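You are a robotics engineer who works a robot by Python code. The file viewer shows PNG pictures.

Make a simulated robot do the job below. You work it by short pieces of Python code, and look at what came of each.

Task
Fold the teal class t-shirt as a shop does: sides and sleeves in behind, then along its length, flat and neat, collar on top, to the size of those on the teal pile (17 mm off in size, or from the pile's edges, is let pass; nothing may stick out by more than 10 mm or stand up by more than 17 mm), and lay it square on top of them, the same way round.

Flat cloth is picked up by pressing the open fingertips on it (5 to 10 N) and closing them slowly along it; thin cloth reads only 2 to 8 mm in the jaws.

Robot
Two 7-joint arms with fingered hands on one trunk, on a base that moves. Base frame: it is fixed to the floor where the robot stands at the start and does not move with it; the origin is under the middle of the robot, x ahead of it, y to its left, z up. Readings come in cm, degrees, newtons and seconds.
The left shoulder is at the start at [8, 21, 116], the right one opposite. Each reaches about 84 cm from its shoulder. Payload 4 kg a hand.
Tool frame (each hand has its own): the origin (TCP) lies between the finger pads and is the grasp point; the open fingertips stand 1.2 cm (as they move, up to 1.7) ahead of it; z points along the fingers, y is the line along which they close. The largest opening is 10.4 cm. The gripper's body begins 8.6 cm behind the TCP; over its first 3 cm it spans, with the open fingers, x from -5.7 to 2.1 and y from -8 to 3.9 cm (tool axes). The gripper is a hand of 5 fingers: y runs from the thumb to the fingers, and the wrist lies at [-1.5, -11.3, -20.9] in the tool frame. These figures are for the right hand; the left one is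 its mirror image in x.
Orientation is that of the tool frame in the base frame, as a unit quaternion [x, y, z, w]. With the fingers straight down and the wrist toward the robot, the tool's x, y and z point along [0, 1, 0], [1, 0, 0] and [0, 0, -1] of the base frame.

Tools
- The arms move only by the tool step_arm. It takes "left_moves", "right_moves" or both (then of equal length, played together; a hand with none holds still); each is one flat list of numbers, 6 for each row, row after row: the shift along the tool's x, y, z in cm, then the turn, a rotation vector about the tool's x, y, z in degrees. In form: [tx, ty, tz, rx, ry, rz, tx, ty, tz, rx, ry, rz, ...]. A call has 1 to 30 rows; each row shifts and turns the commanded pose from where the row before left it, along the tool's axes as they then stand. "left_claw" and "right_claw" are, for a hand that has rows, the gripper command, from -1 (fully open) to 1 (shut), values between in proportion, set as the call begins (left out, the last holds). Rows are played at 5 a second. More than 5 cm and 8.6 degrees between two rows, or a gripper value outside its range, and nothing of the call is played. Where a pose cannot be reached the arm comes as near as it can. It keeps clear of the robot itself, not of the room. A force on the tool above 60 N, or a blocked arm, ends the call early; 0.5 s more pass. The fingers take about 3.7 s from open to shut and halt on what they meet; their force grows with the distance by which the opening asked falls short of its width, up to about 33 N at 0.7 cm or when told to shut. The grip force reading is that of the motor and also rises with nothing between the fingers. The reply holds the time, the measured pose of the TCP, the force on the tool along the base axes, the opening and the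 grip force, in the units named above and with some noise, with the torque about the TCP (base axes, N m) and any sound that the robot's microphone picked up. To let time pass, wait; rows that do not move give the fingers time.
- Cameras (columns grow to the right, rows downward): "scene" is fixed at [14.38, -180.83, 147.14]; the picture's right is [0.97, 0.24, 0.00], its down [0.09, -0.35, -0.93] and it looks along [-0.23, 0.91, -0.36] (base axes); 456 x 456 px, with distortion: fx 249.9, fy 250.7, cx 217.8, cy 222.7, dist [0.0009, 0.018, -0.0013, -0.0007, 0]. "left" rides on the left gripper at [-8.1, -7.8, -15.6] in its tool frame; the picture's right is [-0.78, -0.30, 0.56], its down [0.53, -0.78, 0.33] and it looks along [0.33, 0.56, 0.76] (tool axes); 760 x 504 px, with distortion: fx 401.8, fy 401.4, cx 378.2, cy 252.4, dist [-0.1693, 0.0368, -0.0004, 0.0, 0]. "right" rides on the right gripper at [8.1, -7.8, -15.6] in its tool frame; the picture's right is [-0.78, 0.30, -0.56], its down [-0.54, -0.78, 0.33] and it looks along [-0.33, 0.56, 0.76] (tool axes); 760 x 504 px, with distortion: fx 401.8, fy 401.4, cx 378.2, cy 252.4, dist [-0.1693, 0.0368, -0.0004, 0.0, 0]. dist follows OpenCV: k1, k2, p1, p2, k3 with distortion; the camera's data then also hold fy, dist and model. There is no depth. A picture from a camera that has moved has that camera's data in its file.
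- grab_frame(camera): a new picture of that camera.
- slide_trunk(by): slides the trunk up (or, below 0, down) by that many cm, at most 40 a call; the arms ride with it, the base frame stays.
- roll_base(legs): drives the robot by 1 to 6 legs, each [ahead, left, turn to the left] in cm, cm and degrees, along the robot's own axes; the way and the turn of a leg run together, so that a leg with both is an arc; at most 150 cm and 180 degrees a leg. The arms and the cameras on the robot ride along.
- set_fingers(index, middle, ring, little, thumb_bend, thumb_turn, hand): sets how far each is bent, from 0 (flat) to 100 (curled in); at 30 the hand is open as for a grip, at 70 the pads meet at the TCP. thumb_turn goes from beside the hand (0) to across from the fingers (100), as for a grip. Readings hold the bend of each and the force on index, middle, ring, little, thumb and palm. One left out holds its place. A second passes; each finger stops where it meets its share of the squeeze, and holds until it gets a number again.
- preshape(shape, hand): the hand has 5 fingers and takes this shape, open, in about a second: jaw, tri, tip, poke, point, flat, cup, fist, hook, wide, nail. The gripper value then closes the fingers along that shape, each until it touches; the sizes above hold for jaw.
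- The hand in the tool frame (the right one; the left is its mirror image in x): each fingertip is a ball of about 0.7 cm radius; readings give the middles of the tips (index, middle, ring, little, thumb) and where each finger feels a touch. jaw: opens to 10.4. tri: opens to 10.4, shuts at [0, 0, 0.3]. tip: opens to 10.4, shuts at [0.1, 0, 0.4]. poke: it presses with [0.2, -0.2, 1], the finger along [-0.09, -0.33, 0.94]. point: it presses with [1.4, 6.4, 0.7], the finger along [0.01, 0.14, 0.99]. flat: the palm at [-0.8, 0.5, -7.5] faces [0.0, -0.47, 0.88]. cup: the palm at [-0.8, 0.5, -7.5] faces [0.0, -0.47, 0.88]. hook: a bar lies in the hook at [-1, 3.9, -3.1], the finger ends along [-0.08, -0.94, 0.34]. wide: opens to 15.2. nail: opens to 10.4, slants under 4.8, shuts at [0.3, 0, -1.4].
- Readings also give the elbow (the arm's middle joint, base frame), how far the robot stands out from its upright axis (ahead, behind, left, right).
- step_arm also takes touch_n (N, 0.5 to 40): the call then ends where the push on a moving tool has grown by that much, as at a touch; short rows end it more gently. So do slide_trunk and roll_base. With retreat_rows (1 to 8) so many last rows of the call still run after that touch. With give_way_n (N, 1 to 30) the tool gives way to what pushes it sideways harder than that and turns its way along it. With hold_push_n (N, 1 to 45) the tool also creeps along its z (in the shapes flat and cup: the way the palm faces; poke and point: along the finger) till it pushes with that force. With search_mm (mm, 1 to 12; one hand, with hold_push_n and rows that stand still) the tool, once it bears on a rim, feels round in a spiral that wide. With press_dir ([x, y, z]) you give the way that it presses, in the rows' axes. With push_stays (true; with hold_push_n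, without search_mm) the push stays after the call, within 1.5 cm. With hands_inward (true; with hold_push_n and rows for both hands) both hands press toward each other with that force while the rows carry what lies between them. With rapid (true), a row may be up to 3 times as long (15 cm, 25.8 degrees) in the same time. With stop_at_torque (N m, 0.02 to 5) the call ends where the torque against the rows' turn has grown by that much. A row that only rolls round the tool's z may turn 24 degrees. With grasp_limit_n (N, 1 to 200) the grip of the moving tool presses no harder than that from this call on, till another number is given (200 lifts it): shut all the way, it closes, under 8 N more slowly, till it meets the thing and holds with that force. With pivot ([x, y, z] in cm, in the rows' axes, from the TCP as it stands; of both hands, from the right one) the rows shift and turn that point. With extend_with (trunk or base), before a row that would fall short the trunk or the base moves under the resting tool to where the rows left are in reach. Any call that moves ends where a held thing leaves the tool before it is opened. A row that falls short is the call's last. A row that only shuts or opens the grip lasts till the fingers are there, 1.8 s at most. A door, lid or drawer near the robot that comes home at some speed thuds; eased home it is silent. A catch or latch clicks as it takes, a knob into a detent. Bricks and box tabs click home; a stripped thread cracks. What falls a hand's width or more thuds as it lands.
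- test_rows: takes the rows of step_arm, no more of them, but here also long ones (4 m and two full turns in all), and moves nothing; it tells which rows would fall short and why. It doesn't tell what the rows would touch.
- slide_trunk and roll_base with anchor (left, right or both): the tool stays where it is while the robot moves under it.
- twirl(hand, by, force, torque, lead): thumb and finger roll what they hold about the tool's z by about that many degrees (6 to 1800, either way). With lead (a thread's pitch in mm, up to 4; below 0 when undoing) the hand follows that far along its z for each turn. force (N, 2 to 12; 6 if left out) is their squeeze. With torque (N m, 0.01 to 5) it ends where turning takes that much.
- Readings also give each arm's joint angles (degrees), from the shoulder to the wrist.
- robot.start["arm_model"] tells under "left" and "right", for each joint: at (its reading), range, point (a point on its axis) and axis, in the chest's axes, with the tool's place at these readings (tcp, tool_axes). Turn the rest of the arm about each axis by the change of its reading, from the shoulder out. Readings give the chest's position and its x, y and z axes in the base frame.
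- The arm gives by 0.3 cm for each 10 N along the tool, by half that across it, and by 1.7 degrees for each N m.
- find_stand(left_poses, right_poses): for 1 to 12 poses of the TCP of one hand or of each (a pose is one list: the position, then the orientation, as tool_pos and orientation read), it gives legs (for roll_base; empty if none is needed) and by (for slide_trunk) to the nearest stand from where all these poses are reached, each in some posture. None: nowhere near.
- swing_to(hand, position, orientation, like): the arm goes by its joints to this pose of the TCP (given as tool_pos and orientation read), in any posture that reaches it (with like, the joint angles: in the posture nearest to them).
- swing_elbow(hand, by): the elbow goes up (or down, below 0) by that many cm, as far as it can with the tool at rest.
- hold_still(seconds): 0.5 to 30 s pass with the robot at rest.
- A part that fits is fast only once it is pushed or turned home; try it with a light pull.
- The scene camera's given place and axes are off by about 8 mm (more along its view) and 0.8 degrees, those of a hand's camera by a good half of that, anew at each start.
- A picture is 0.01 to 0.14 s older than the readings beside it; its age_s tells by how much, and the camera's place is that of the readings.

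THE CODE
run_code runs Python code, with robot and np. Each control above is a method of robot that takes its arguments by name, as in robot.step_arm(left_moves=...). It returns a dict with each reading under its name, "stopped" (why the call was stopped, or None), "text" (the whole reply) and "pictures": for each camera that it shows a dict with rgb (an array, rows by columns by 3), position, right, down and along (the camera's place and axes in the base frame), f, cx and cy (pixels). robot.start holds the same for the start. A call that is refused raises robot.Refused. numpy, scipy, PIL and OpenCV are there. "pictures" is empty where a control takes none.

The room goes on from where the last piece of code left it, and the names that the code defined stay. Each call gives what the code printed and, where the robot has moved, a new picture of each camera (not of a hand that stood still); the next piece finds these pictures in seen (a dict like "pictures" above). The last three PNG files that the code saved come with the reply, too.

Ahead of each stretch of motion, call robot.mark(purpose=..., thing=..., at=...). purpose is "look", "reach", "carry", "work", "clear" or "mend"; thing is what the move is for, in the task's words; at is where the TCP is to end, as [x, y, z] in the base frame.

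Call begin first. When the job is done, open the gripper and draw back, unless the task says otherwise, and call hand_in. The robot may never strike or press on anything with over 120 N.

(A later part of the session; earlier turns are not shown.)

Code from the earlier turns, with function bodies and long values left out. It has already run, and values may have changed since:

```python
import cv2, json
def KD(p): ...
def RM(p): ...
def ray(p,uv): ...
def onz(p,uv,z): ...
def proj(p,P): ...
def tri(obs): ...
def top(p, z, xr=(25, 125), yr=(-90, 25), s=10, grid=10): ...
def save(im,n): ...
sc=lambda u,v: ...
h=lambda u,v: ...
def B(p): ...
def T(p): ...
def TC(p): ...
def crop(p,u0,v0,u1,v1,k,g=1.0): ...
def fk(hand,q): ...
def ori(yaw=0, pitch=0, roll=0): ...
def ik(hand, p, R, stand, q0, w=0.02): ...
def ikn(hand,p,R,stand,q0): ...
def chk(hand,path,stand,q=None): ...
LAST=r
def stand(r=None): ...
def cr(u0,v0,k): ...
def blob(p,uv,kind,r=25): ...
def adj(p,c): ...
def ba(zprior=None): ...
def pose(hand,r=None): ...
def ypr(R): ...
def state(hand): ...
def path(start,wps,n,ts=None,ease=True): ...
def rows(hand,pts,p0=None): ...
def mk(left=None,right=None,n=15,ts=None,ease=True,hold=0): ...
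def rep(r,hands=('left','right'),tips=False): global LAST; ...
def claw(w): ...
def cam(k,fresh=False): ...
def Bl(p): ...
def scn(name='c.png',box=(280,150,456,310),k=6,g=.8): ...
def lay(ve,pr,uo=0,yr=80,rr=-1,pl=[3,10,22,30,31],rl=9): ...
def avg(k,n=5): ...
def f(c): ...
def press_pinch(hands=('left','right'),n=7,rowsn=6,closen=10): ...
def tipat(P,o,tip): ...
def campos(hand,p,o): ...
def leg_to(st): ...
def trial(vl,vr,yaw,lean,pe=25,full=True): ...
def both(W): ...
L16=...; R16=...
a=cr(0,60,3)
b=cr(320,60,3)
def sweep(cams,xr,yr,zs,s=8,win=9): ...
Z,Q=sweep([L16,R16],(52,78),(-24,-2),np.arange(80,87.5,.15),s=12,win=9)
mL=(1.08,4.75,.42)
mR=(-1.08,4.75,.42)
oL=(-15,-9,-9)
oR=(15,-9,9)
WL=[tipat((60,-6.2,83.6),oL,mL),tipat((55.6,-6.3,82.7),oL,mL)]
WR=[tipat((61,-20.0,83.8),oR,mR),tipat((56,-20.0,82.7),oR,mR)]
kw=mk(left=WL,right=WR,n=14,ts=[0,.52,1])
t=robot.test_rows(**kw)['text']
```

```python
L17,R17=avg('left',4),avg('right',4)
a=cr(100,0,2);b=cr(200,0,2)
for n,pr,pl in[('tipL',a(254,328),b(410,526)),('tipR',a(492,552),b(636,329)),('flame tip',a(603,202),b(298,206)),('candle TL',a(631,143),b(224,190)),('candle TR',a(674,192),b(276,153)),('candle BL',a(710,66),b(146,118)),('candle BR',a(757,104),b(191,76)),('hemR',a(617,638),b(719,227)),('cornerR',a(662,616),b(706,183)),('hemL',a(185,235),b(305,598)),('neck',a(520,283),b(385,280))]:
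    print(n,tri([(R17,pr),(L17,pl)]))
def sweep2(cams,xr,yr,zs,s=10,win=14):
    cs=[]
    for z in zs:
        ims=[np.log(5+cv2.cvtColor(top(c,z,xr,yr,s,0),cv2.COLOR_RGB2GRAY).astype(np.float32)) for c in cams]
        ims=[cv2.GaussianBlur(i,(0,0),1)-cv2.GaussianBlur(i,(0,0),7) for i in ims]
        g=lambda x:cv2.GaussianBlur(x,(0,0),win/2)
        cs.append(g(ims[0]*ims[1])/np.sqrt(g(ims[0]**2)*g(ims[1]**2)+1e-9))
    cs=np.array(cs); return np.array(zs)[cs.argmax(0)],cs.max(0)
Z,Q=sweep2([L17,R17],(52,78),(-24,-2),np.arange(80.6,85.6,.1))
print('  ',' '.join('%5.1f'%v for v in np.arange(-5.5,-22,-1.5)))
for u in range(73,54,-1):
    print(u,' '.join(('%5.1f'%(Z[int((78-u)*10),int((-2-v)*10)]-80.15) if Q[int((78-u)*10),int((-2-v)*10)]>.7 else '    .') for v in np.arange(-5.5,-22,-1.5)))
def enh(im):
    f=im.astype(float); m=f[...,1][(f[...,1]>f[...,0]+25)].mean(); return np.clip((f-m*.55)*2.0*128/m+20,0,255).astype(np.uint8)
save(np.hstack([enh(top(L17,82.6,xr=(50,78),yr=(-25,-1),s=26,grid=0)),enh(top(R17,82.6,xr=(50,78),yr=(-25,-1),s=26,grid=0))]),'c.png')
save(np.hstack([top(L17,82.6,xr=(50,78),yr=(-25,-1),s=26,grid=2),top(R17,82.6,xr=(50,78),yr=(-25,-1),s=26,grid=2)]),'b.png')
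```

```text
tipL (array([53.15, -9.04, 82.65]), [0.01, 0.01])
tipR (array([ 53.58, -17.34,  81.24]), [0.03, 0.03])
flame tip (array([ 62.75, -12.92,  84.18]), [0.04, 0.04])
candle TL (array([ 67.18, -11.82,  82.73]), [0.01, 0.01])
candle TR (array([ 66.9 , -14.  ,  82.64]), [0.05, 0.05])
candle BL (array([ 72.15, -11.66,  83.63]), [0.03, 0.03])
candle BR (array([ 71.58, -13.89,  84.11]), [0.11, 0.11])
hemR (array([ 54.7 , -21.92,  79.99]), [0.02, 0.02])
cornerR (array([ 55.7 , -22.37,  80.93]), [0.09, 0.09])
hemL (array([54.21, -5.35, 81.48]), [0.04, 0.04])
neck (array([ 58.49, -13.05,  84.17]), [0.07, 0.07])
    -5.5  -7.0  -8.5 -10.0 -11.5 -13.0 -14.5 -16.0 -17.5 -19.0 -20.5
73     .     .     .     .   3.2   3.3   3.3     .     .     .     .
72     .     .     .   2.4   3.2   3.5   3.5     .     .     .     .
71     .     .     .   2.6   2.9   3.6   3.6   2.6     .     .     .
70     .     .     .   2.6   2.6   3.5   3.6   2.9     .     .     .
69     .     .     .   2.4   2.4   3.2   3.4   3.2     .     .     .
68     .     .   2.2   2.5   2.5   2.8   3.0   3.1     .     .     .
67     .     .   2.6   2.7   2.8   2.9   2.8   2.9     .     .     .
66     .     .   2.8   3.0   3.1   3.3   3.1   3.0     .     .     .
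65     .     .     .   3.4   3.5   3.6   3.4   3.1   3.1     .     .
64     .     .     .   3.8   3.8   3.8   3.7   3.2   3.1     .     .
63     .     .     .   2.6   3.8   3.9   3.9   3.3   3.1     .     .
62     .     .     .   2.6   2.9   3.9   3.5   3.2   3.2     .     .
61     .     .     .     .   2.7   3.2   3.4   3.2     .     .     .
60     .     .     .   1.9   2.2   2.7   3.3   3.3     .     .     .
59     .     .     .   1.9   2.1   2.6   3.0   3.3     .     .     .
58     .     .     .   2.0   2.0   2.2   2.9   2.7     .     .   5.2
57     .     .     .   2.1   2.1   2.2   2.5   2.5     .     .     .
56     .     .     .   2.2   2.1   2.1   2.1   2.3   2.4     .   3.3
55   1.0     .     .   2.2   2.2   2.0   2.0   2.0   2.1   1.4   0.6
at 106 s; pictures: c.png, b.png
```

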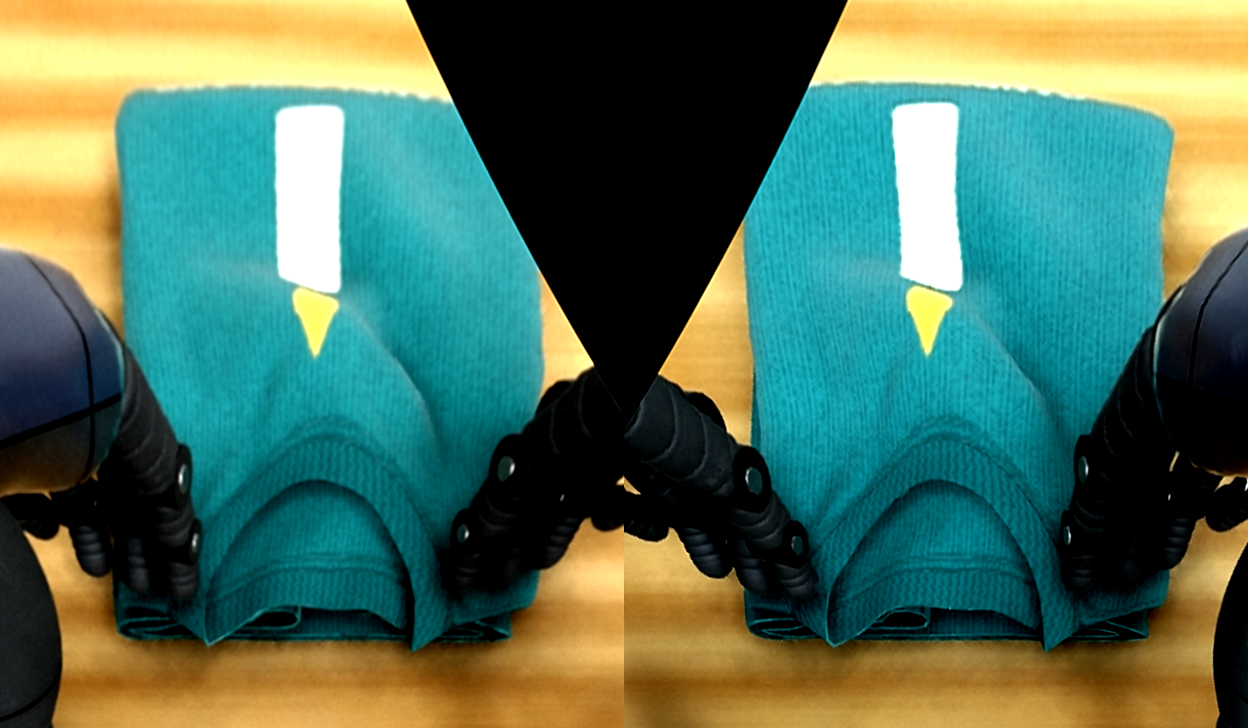

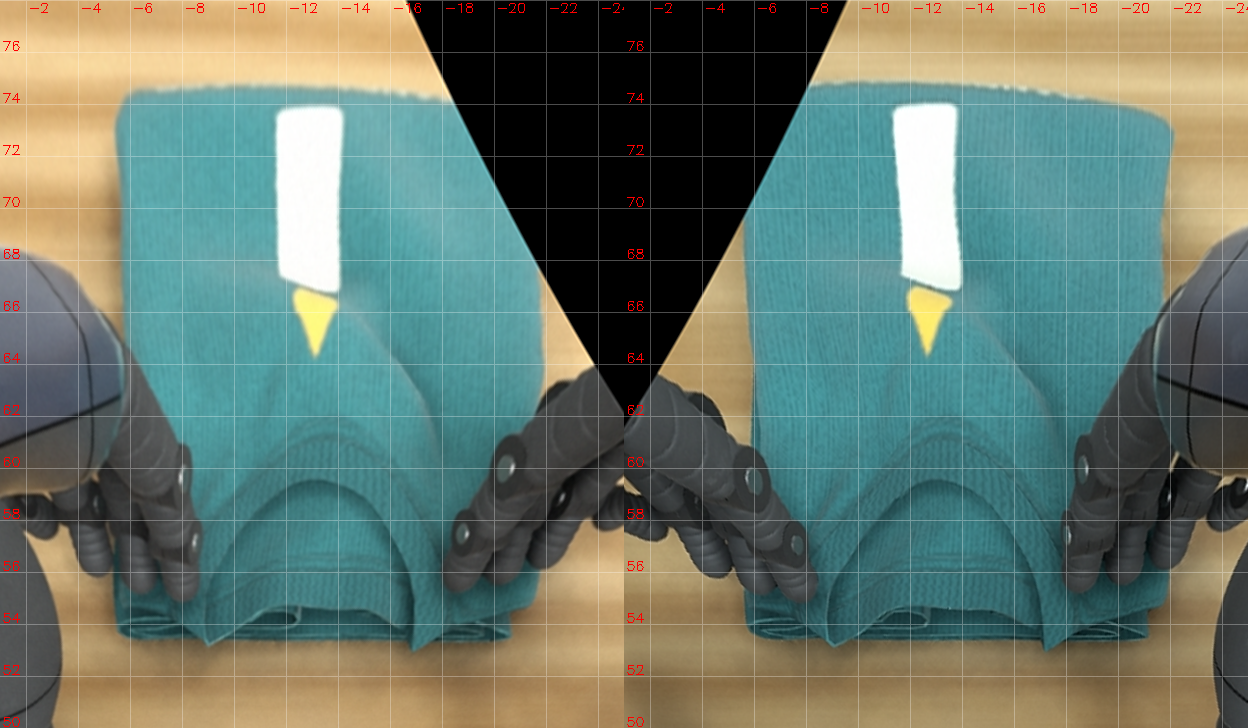

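```python
print(state('left').round(2),state('right').round(2))
oL=(-22,-9,-4);oR=(17,-9,7)
robot.mark(purpose="work",thing="shoulders of the teal class t-shirt",at=Bl(tipat((56.5,-5.4,81.5),oL,mL)))
WL=[tipat((56.5,-7.2,82.7),oL,mL),tipat((56.5,-7.2,81.5),oL,mL),tipat((56.5,-5.4,81.5),oL,mL)]
WR=[tipat((56.6,-19.9,82.7),oR,mR),tipat((56.6,-19.9,81.45),oR,mR),tipat((56.6,-20.7,81.45),oR,mR)]
print(campos('left',WL[0][:3],oL),campos('right',WR[0][:3],oR))
kw=mk(left=WL,right=WR,n=14,ts=[0,.28,.55,1],ease=False)
t=robot.test_rows(**kw)['text'];print(t.split('\n')[0])
if t.startswith('every'):
    r=robot.step_arm(**kw); rep(r,tips=True)
    L18,R18=avg('left',2),avg('right',2)
    save(np.hstack([top(L18,82.2,xr=(50,78),yr=(-25,-1),s=26,grid=2),top(R18,82.2,xr=(50,78),yr=(-25,-1),s=26,grid=2)]),'b.png')
```

```text
[ 50.92  -6.12  84.1  -15.34  -8.92  -9.17] [ 51.29 -20.24  84.12  14.82  -9.17   9.05]
[ 44.40603142 -10.98528906 101.07995677] [ 45.19905801 -15.89927333 101.47306602]
left max step 0.45 3.4
right max step 0.46 1.21
every row is in reach
t 109.2 stopped None | stand [ 16.2 -13.2  -0.5 116. ]
left [ 51.79  -4.64  82.79 -21.86  -8.84  -4.21] F [ 1.4 -1.3  1.8] w 7.99 g 0.0 ff [0.0, 0.0, 0.1, 0.0, 0.1, 0.0] q [58.8, 44.5, -99.7, 123.9, 30.9, -83.3, 40.9] elb [34. 27. 95.]
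   tips tool [[-0.59, 4.66, 0.45], [1.14, 4.81, 0.49], [2.75, 4.83, -0.06], [4.12, 4.72, -1.44], [-0.01, -4.75, 0.26]] 
   tips table [[55.77, -6.91, 81.67], [56.53, -5.35, 81.49], [57.22, -3.86, 81.91], [57.85, -2.53, 83.19], [47.38, -2.9, 83.26]]
right [ 51.95 -21.03  82.74  17.25  -8.88   7.05] F [0.5 2.8 0.7] w 8.1 g 0.1 ff [0.1, 0.0, 0.0, 0.1, 0.0, 0.1] q [57.0, 42.1, -98.3, 122.8, 29.4, -83.8, 45.1] elb [ 33. -52.  94.]
   tips tool [[0.57, 4.65, 0.45], [-1.1, 4.75, 0.4], [-2.87, 4.88, -0.08], [-4.3, 4.64, -1.46], [0.08, -4.77, 0.37]] 
   tips table [[56.1, -19.09, 81.65], [56.66, -20.65, 81.48], [57.36, -22.34, 81.72], [57.78, -23.87, 82.93], [47.36, -22.32, 83.12]]
    ["left joints allow a turn about the tool's z of: [220.0, -40.0]", "right joints allow a turn about the tool's z of: [40.0, -220.0]"]
at 109 s; pictures: scene, right, left, b.png
```

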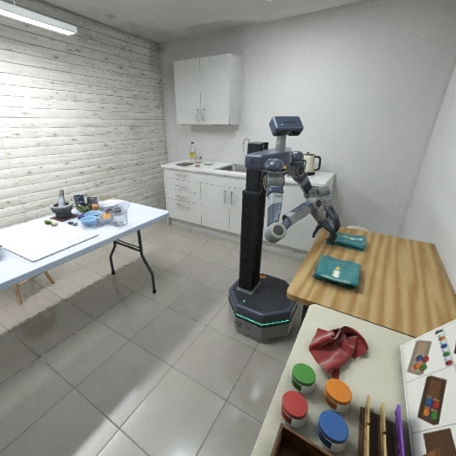

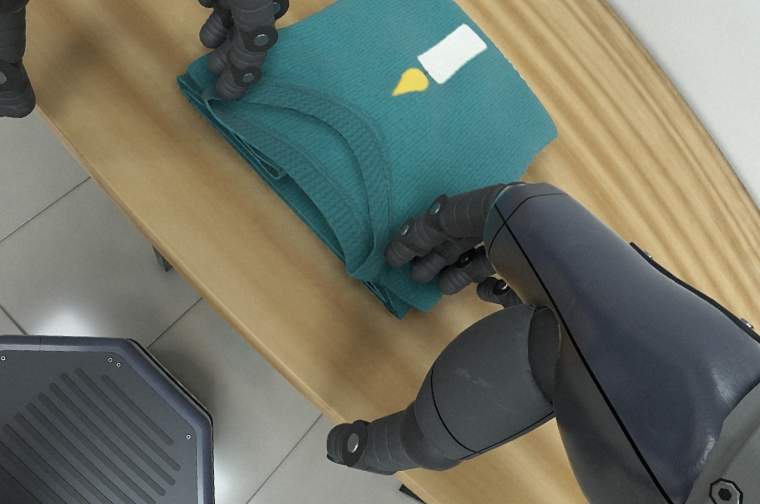

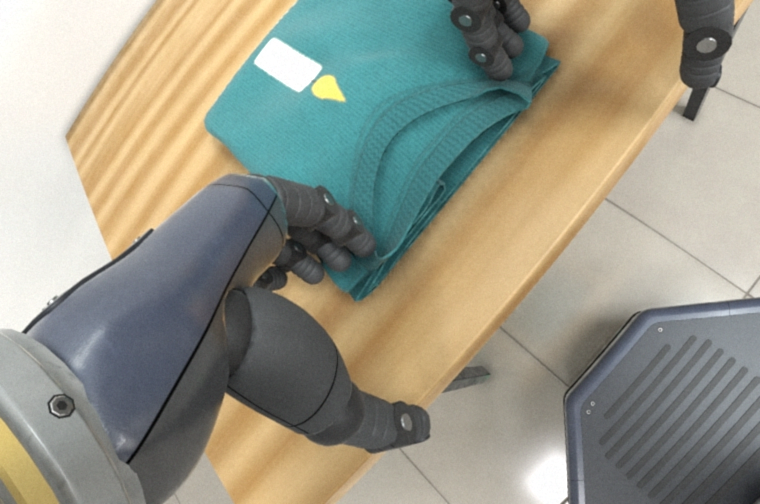

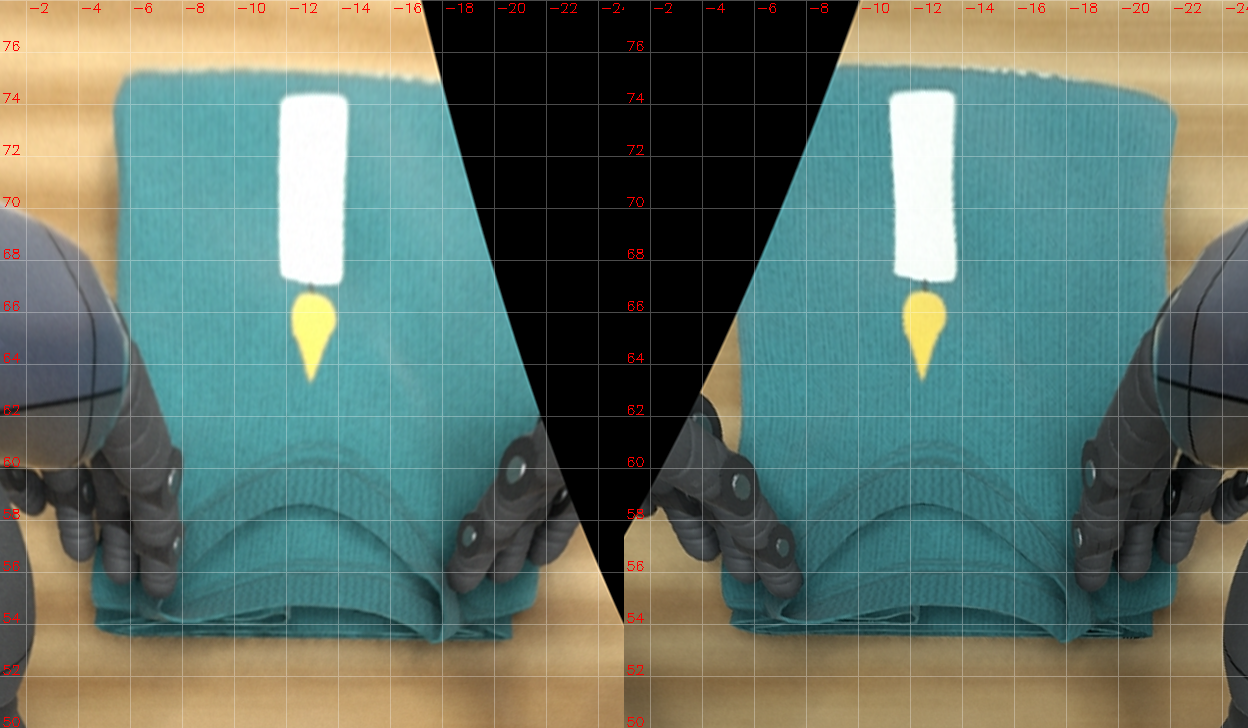

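```python
def edge(c,cols,z=80.15):
    im=top(c,z,xr=(44,53),yr=(-30,2),s=20,grid=0).astype(int); out=[]
    for v in cols:
        col=im[:,int((2-v)*20)-5:int((2-v)*20)+5].mean(1); w=(col[:,0]-col[:,2])>35
        idx=np.where(w)[0]; out.append(round(53-idx.max()/20,2) if len(idx) else None)
    return out
print(edge(L18,[-4,-8,-12,-16]),edge(R18,[-8,-12,-16,-20]),edge(L17,[-4,-8,-12,-16]),edge(R17,[-8,-12,-16,-20]),L18['position'],R18['position'])
save(np.hstack([top(L18,80.15,xr=(44,58),yr=(-25,-1),s=26,grid=2),top(R18,80.15,xr=(44,58),yr=(-25,-1),s=26,grid=2)]),'b.png')
ql=np.array(LAST['left_joint angles']);qr=np.array(LAST['right_joint angles'])
for st in[(5,-25,0,116),(0,-25,0,112)]:
    print(st)
    chk('left',[((50,-12,84),(-20,-5,-3)),((44,-7,88),(-12,25,-3)),((42,-6.3,81),(-8,50,0)),((47.5,-6.3,81),(-8,50,0)),((55,-6.3,95),(-8,20,0)),((60,-12,108),(-25,0,0))],st,ql)
    chk('right',[((48,-28,95),(60,-5,0)),((44,-25,92),(130,-25,0)),((42,-19.5,81),(176,-50,0)),((47.5,-19.5,81),(176,-50,0)),((55,-19.5,95),(176,-20,0)),((56,-24,108),(160,0,0))],st,qr)
for st in[(26,-30,-10,120),(24,-34,0,120),(28,-28,-20,120)]:
    print(st)
    chk('left',[((71.3,-64,108),(-90,0,0)),((71.3,-55,97),(-90,20,0)),((71.3,-45,85.5),(-90,40,0))],st,np.array([40,80,-60,80,85,-80,-20]))
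    chk('right',[((58.2,-64,108),(90,0,0)),((58.2,-55,97),(90,-20,0)),((58.2,-45,85.5),(90,-40,0))],st,np.array([40,80,-60,110,100,-90,-20]))
```

```text
[np.float64(48.05), np.float64(48.0), np.float64(48.0), np.float64(48.0)] [np.float64(48.15), np.float64(48.1), np.float64(48.1), np.float64(48.05)] [np.float64(48.15), np.float64(48.1), np.float64(48.1), np.float64(48.05)] [np.float64(48.15), np.float64(48.1), np.float64(48.1), np.float64(48.1)] [ 44.60967612  -9.40491422 100.11319538] [ 45.73870328 -16.24321934  99.72525906]
(5, -25, 0, 116)
   l (50, -12, 84) (-20, -5, -3) [ 56  52 -89 111  40 -75  31] 0.0 [24. 17. 97.]
   l (44, -7, 88) (-12, 25, -3) [ 104   59 -132  135   -5  -38   57] 0.0 [  5.  22. 102.]
   l (42, -6.3, 81) (-8, 50, 0) [ 107   55 -147  112  -90  -31  128] 6.9 [  4.  20. 100.]
   l (47.5, -6.3, 81) (-8, 50, 0) [ 104   49 -147  107  -91  -37  126] 2.4 [ 6. 19. 97.]
   l (55, -6.3, 95) (-8, 20, 0) [  59  105 -113  123   21  -45   97] 0.0 [ 26.  22. 124.]
   l (60, -12, 108) (-25, 0, 0) [ 43 101 -74  90  86 -72  26] 0.0 [ 33.  18. 121.]
   r (48, -28, 95) (60, -5, 0) [ 33  68 -71 106  70 -82   5] 0.0 [ 35. -63. 104.]
   r (44, -25, 92) (130, -25, 0) [ 13  78 -79  92  88 -94 -52] 0.0 [ 41. -54. 109.]
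   r (42, -19.5, 81) (176, -50, 0) [  -4   75 -104   96   61  -82  -70] 0.0 [ 42. -46. 109.]
   r (47.5, -19.5, 81) (176, -50, 0) [  -2   76 -102   88   63  -79  -80] 0.0 [ 42. -47. 109.]
   r (55, -19.5, 95) (176, -20, 0) [  -8   89  -80   48   98 -105 -118] 0.0 [ 43. -44. 115.]
   r (56, -24, 108) (160, 0, 0) [  -9  111 -129   26  164 -115 -123] 1.2 [ 40. -43. 128.]
(0, -25, 0, 112)
   l (50, -12, 84) (-20, -5, -3) [ 47  60 -79 102  49 -76  30] 0.0 [24. 16. 97.]
   l (44, -7, 88) (-12, 25, -3) [  92   52 -109  132   17  -49   39] 0.0 [ 5. 20. 94.]
   l (42, -6.3, 81) (-8, 50, 0) [ 103   53 -147  116  -82  -39  117] 1.9 [ 1. 20. 95.]
   l (47.5, -6.3, 81) (-8, 50, 0) [  90   53 -140  110  -75  -44  118] 0.0 [ 7. 21. 95.]
   l (55, -6.3, 95) (-8, 20, 0) [  58  104 -102  113   39  -44   79] 0.0 [ 22.  22. 120.]
   l (60, -12, 108) (-25, 0, 0) [ 35 103 -71  74  87 -76  17] 0.0 [ 31.  15. 118.]
   r (48, -28, 95) (60, -5, 0) [ 28  74 -64  94  75 -84  -1] 0.0 [ 32. -61. 103.]
   r (44, -25, 92) (130, -25, 0) [ 10  83 -74  80  91 -99 -60] 0.0 [ 37. -53. 108.]
   r (42, -19.5, 81) (176, -50, 0) [ -2  79 -98  91  66 -84 -80] 0.0 [ 37. -47. 107.]
   r (47.5, -19.5, 81) (176, -50, 0) [ -1  80 -97  81  68 -81 -90] 0.0 [ 37. -47. 107.]
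   r (55, -19.5, 95) (176, -20, 0) [ -17   94  -78   23   94 -110 -133] 0.0 [ 37. -39. 114.]
   r (56, -24, 108) (160, 0, 0) [ -10  113 -130   21  164 -115 -124] 5.5 [ 35. -43. 125.]
(26, -30, -10, 120)
   l (71.3, -64, 108) (-90, 0, 0) [-23  91 -63  37  83 -72 -23] 0.0 [ 63. -26. 120.]
   l (71.3, -55, 97) (-90, 20, 0) [  7  59 -63  76  77 -53 -28] 0.0 [ 63. -10. 104.]
   l (71.3, -45, 85.5) (-90, 40, 0) [ 27  25 -53  75  94 -57 -81] 0.0 [48. -6. 92.]
   r (58.2, -64, 108) (90, 0, 0) [  68   79  -59   92  118 -110  -65] 0.0 [ 34. -81. 113.]
   r (58.2, -55, 97) (90, -20, 0) [ 58  78 -81 112  95 -91 -46] 0.0 [ 39. -80. 113.]
   r (58.2, -45, 85.5) (90, -40, 0) [  24   71 -101  105   68  -88  -17] 0.0 [ 53. -69. 111.]
(24, -34, 0, 120)
   l (71.3, -64, 108) (-90, 0, 0) [-33  93 -61  25  85 -74 -34] 0.0 [ 58. -28. 121.]
   l (71.3, -55, 97) (-90, 20, 0) [ -3  61 -58  66  84 -57 -41] 0.0 [ 57. -13. 104.]
   l (71.3, -45, 85.5) (-90, 40, 0) [ 12  33 -45  62  99 -63 -87] 0.0 [46. -8. 94.]
   r (58.2, -64, 108) (90, 0, 0) [  78   76  -57  100  118 -109  -58] 0.0 [ 36. -83. 112.]
   r (58.2, -55, 97) (90, -20, 0) [ 65  76 -80 117  93 -92 -38] 0.0 [ 42. -82. 113.]
   r (58.2, -45, 85.5) (90, -40, 0) [  28   70 -100  105   68  -89  -10] 0.0 [ 56. -70. 110.]
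(28, -28, -20, 120)
   l (71.3, -64, 108) (-90, 0, 0) [-11  89 -65  52  80 -72 -10] 0.0 [ 69. -25. 119.]
   l (71.3, -55, 97) (-90, 20, 0) [ 20  58 -69  87  70 -51 -17] 0.0 [ 68.  -9. 103.]
   l (71.3, -45, 85.5) (-90, 40, 0) [ 48  15 -62  86  86 -58 -78] 0.0 [48. -6. 91.]
   r (58.2, -64, 108) (90, 0, 0) [  56   81  -61   86  117 -110  -69] 0.0 [ 33. -79. 114.]
   r (58.2, -55, 97) (90, -20, 0) [ 48  79 -81 107  96 -91 -50] 0.0 [ 38. -78. 114.]
   r (58.2, -45, 85.5) (90, -40, 0) [  16   72 -100  102   69  -87  -21] 0.0 [ 50. -69. 111.]
at 109 s; pictures: b.png
```

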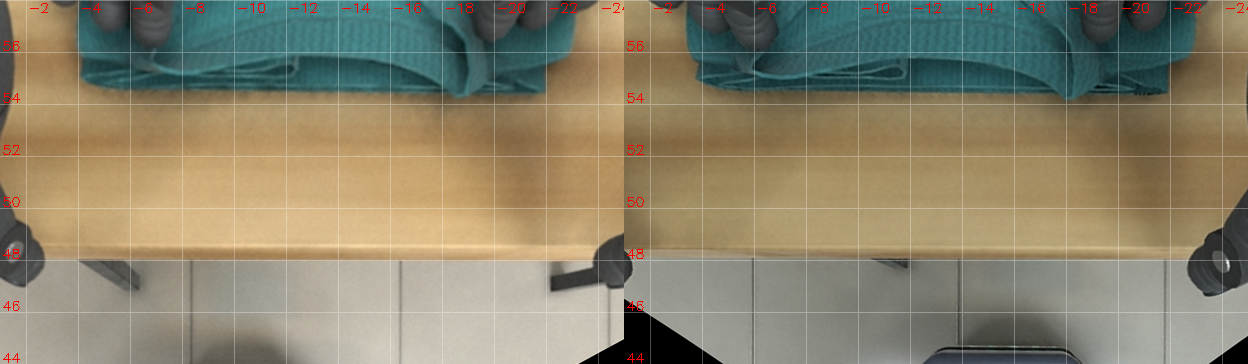

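```python
oL=(-18,-9,-4)
robot.mark(purpose="reach",thing="folded teal class t-shirt",at=Bl(tipat((62.8,-13.2,81.5),oL,mL)))
sL=state('left');sR=state('right')
WL=[sL+[0,0,3.2,0,0,0],tipat((60.5,-10,86),oL,mL),tipat((62.8,-13.2,82.6),oL,mL)]
WR=[sR+[0,-.5,4,3,0,0],(48,-28,93,62,-8,3),(46,-32,95,100,-16,0)]
kw=mk(left=WL,right=WR,n=18,ts=[0,.22,.62,1])
t=robot.test_rows(**kw)['text'];print(t.split('\n')[0])
if t.startswith('every'):
    r=robot.step_arm(**kw,right_claw=claw(6)); rep(r,tips=True)
    L19,R19=avg('left',2),avg('right',2)
    save(np.hstack([top(L19,82.0,xr=(50,78),yr=(-25,-1),s=26,grid=2),top(R19,82.0,xr=(50,78),yr=(-25,-1),s=26,grid=2)]),'b.png')
```

```text
left max step 1.49 0.97
right max step 2.02 9.25
every row is in reach
Traceback (most recent call last):
  File "code55", line 9, in <module>
    r=robot.step_arm(**kw,right_claw=claw(6)); rep(r,tips=True)
Refused: row 9 steps farther than a row can; nothing moved
at 109 s; pictures: scene
```

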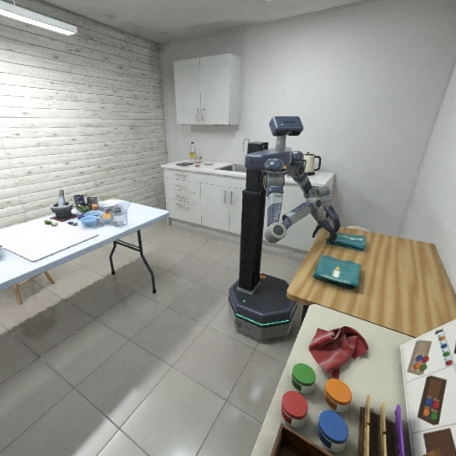

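```python
def camgap(WL,WR,n,ts):
    a=path(state('left'),WL,n,ts);b=path(state('right'),WR,n,ts)
    return np.round([np.linalg.norm(campos('left',x[:3],x[3:])-campos('right',y[:3],y[3:])) for x,y in zip(a,b)],1)
print(camgap(WL,WR,21,[0,.22,.62,1]))
kw=mk(left=WL,right=WR,n=21,ts=[0,.22,.62,1])
r=robot.step_arm(**kw,right_claw=claw(6)); rep(r,tips=True)
L19,R19=avg('left',2),avg('right',2)
save(np.hstack([top(L19,82.0,xr=(50,78),yr=(-25,-1),s=26,grid=2),top(R19,82.0,xr=(50,78),yr=(-25,-1),s=26,grid=2)]),'b.png')
```

```text
[ 7.6  7.7  7.7  7.9  8.2  8.6  9.3 10.3 11.9 13.8 15.9 17.8 19.2 20.5 21.6 22.6 23.6 24.3 24.7 25.  25.1]
left max step 1.27 0.84
right max step 1.76 7.94
t 115.8 stopped None | stand [ 16.2 -13.2  -0.5 115.9]
left [ 58.13 -12.79  83.74 -18.08  -9.28  -3.76] F [1.  0.7 2.4] w 7.99 g 0.1 ff [0.1, 0.1, 0.0, 0.0, 0.1, 0.0] q [27.2, 49.3, -81.3, 106.4, 31.9, -86.9, 51.4] elb [43. 20. 96.]
   tips tool [[-0.65, 4.64, 0.38], [1.12, 4.72, 0.43], [2.75, 4.83, -0.06], [4.12, 4.72, -1.44], [-0.01, -4.75, 0.26]] 
   tips table [[62.22, -14.84, 82.66], [62.82, -13.18, 82.48], [63.49, -11.65, 82.84], [64.04, -10.3, 84.13], [53.62, -11.35, 84.25]]
right [ 45.97 -31.99  95.03  99.94 -15.78  -0.14] F [ 1.3 -0.3 -2.3] w 5.9 g 0.0 ff [0.0, 0.0, 0.0, 0.1, 0.0, 0.0] q [63.5, 71.1, -72.7, 124.2, 97.7, -98.6, -39.8] elb [ 34. -60. 106.]
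   tips tool [[0.53, 3.66, 0.36], [-1.17, 3.67, 0.34], [-2.8, 3.74, 0.02], [-4.31, 3.91, -1.28], [0.07, -3.79, 0.32]] 
   tips table [[44.86, -28.71, 93.69], [46.53, -28.4, 93.71], [48.11, -27.96, 94.0], [49.51, -27.19, 95.21], [46.55, -35.68, 95.75]]
    ["left joints allow a turn about the tool's z of: [200.0, -130.0]", "right joints allow a turn about the tool's z of: [50.0, -180.0]"]
at 116 s; pictures: scene, right, left, b.png
```

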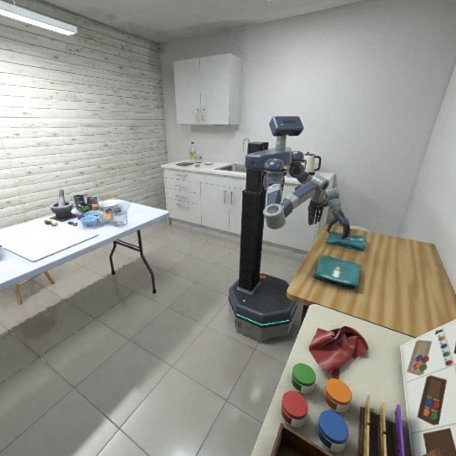

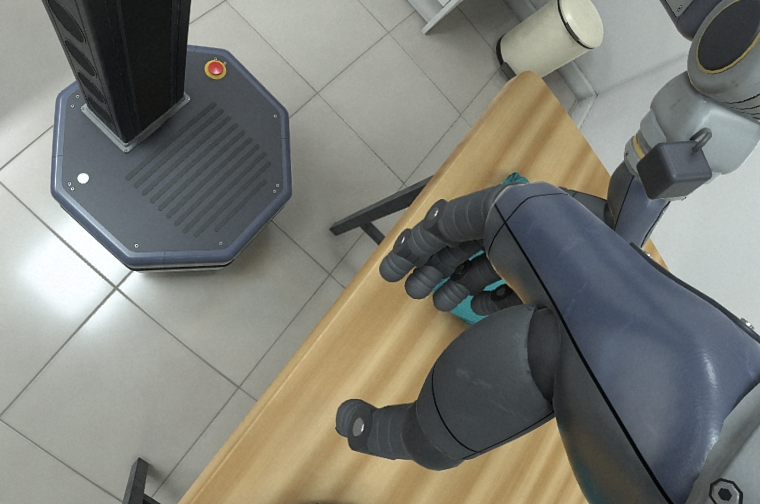

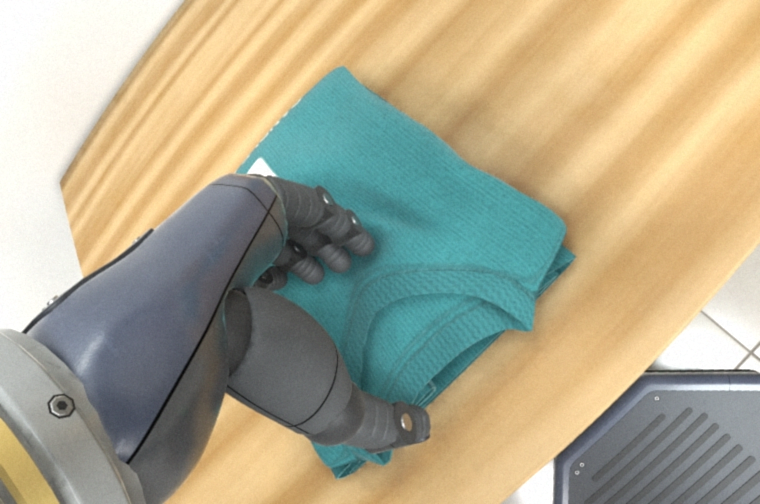

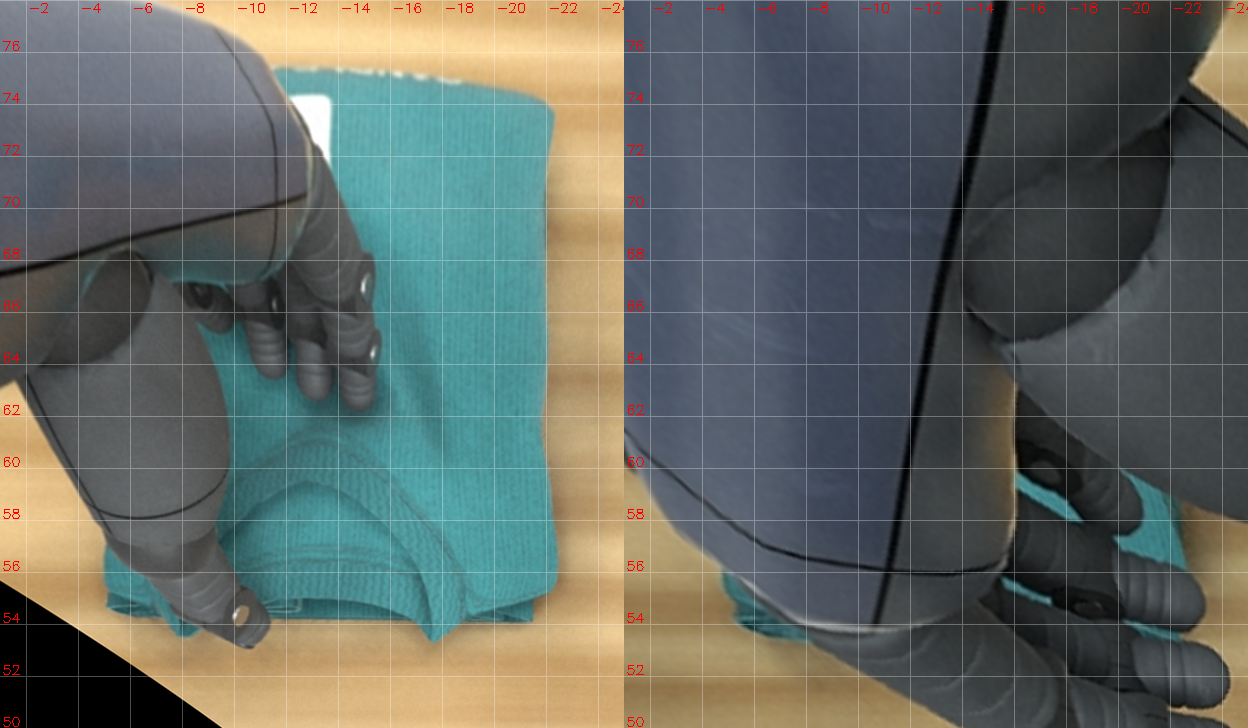

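```python
robot.mark(purpose="work",thing="folded teal class t-shirt",at=Bl((48.2,-12.8,82.8)))
r=robot.step_arm(left_moves=[0]*30,hold_push_n=4); rep(r,('left',),tips=True)
s=state('left')
kw=mk(left=[s+[-9.7,0,0,0,0,0]],n=12)
r=robot.step_arm(**kw,hold_push_n=4); rep(r,('left',),tips=True)
L20=avg('left',2); scn(box=(295,215,385,300),k=11)
save(top(L20,81.5,xr=(40,68),yr=(-25,-1),s=30,grid=2),'b.png')
```

```text
t 117.1 stopped None | stand [ 16.2 -13.2  -0.5 115.9]
left [ 58.07 -12.79  83.55 -18.08  -9.28  -3.76] F [1. 0. 2.] w 7.92 g 0.0 ff [0.0, 0.0, 0.0, 0.0, 0.0, 0.0] q [27.4, 49.0, -81.7, 106.4, 31.6, -86.7, 51.4] elb [43. 20. 96.]
   tips tool [[-0.65, 4.64, 0.38], [1.13, 4.69, 0.31], [2.75, 4.83, -0.06], [4.12, 4.72, -1.44], [-0.01, -4.75, 0.26]] 
   tips table [[62.16, -14.84, 82.47], [62.75, -13.16, 82.42], [63.43, -11.65, 82.65], [63.98, -10.3, 83.94], [53.56, -11.35, 84.06]]
    ["left joints allow a turn about the tool's z of: [200.0, -130.0]"]
left max step 1.01 0.0
t 119.9 stopped None | stand [ 16.2 -13.2  -0.5 115.9]
left [ 48.24 -12.78  82.98 -18.08  -9.18  -3.81] F [ 0.5 -0.5  0.5] w 7.88 g 0.1 ff [0.0, 0.0, 0.0, 0.1, 0.1, 0.1] q [33.0, 39.8, -94.8, 122.4, 19.5, -95.3, 60.4] elb [39. 20. 93.]
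   tips tool [[-0.48, 4.72, 0.34], [1.11, 4.71, 0.51], [2.75, 4.83, -0.06], [4.12, 4.72, -1.44], [-0.01, -4.75, 0.26]] 
   tips table [[52.47, -14.69, 81.92], [52.91, -13.17, 81.65], [53.61, -11.64, 82.09], [54.15, -10.29, 83.37], [43.74, -11.34, 83.48]]
    ["left joints allow a turn about the tool's z of: [230.0, -30.0]"]
at 120 s; pictures: scene, left, c.png, b.png
```

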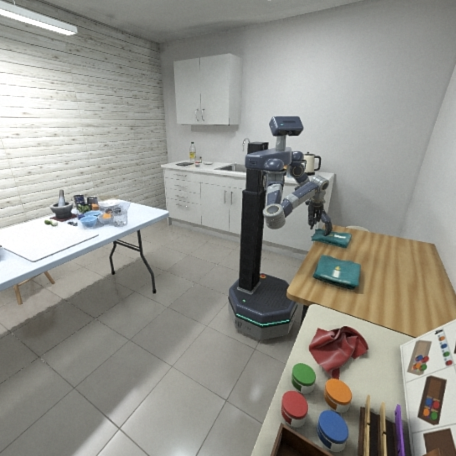

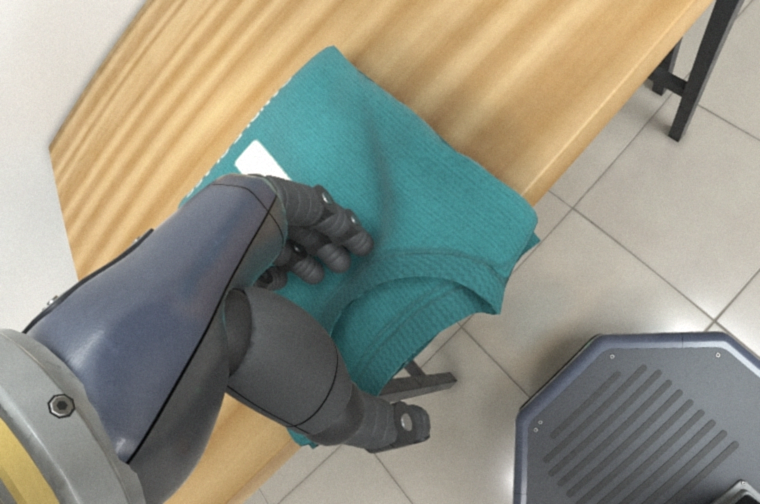

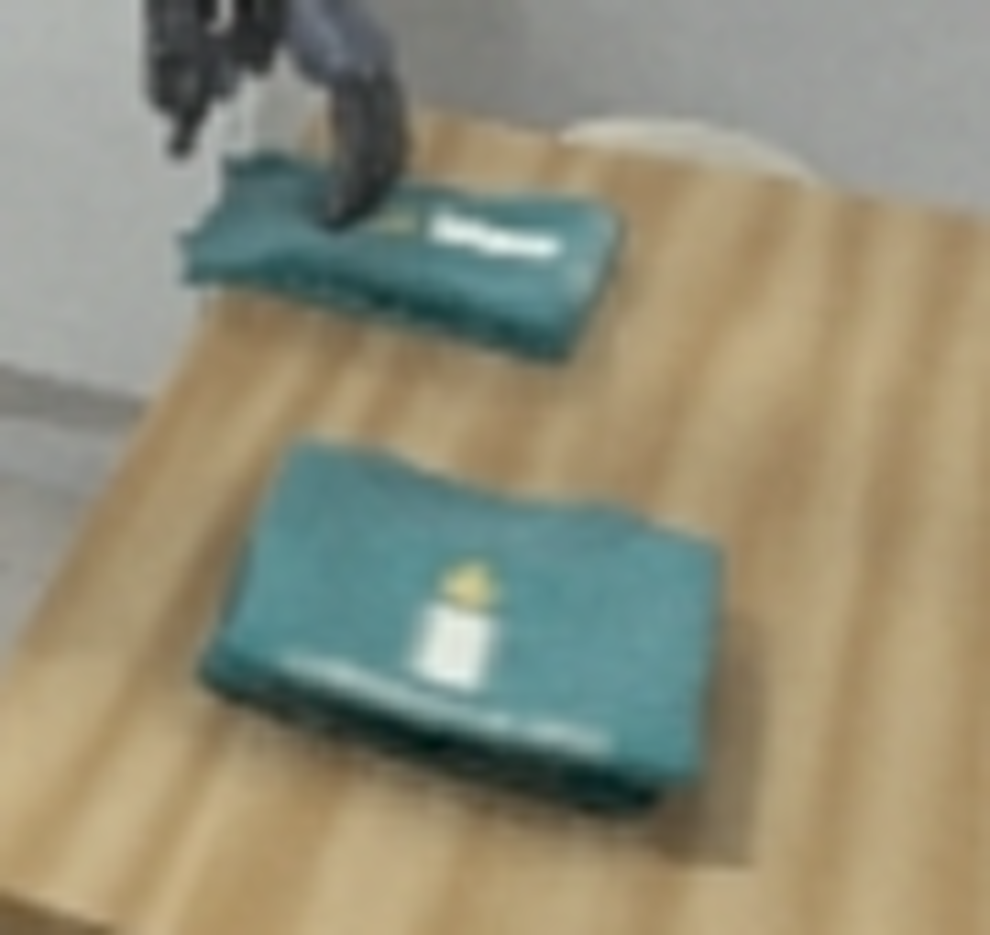

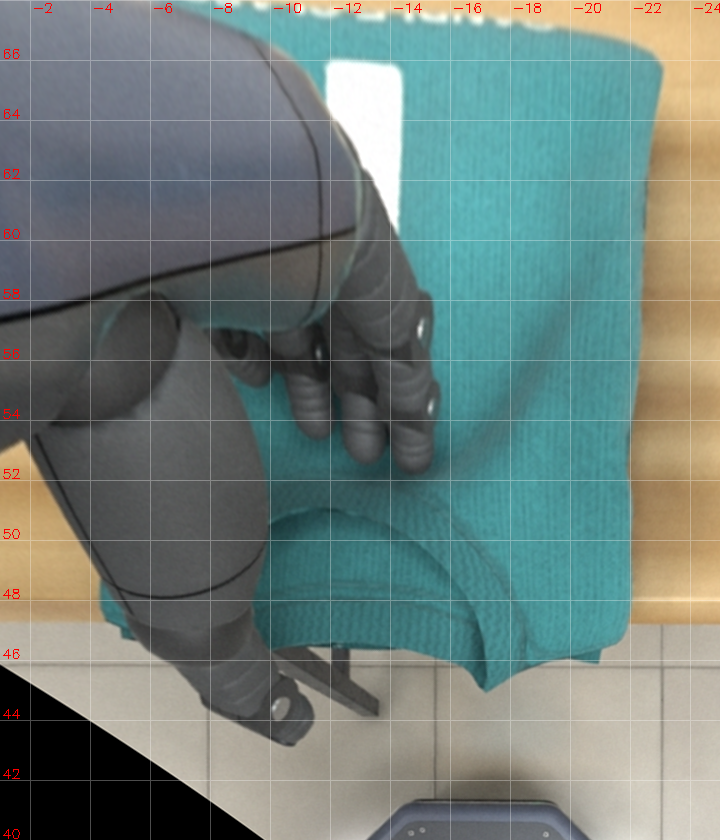

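```python
s=state('left')
kw=mk(left=[s+[-.2,0,-.2,0,0,0],s+[-2.4,0,-.2,0,0,0]],n=6,ts=[0,.3,1])
r=robot.step_arm(**kw); rep(r,('left',),tips=True)
robot.mark(purpose="reach",thing="collar end of the folded teal class t-shirt",at=Bl((47.3,-6.3,81)))
s=state('left')
kw=mk(left=[s+[0,0,3,0,0,0],(44.5,-8,90,-14,3,-3)],n=8,ts=[0,.4,1])
r=robot.step_arm(**kw,left_claw=claw(6)); rep(r,('left',))
L21=avg('left',2); scn(box=(295,215,385,300),k=11)
save(top(L21,81.0,xr=(40,68),yr=(-25,-1),s=30,grid=2),'b.png')
```

```text
left max step 0.83 0.0
t 121.7 stopped None | stand [ 16.2 -13.2  -0.5 115.9]
left [ 45.9  -12.79  82.82 -18.07  -9.03  -3.76] F [ 0.5 -0.6  2.4] w 7.96 g 0.0 ff [0.0, 0.0, 0.0, 0.1, 0.0, 0.0] q [34.2, 37.7, -99.4, 125.5, 15.8, -97.1, 63.1] elb [38. 20. 92.]
   tips tool [[-0.59, 4.65, 0.42], [1.11, 4.71, 0.51], [2.66, 4.77, 0.0], [4.12, 4.72, -1.44], [-0.01, -4.75, 0.26]] 
   tips table [[50.01, -14.78, 81.71], [50.56, -13.18, 81.51], [51.17, -11.72, 81.9], [51.81, -10.3, 83.23], [41.39, -11.35, 83.31]]
    ["left joints allow a turn about the tool's z of: [220.0, -20.0]"]
left max step 1.94 4.32
t 123.8 stopped None | stand [ 16.2 -13.2  -0.5 115.9]
left [ 44.49  -7.95  89.91 -13.85   3.04  -3.02] F [-0.1  0.9 -0.6] w 5.94 g 0.1 ff [0.1, 0.1, 0.0, 0.0, 0.0, 0.1] q [39.9, 42.5, -105.4, 144.2, 6.3, -107.8, 69.5] elb [39. 22. 94.]
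    ["left joints allow a turn about the tool's z of: [0.0, 0.0]"]
at 124 s; pictures: scene, left, c.png, b.png
```

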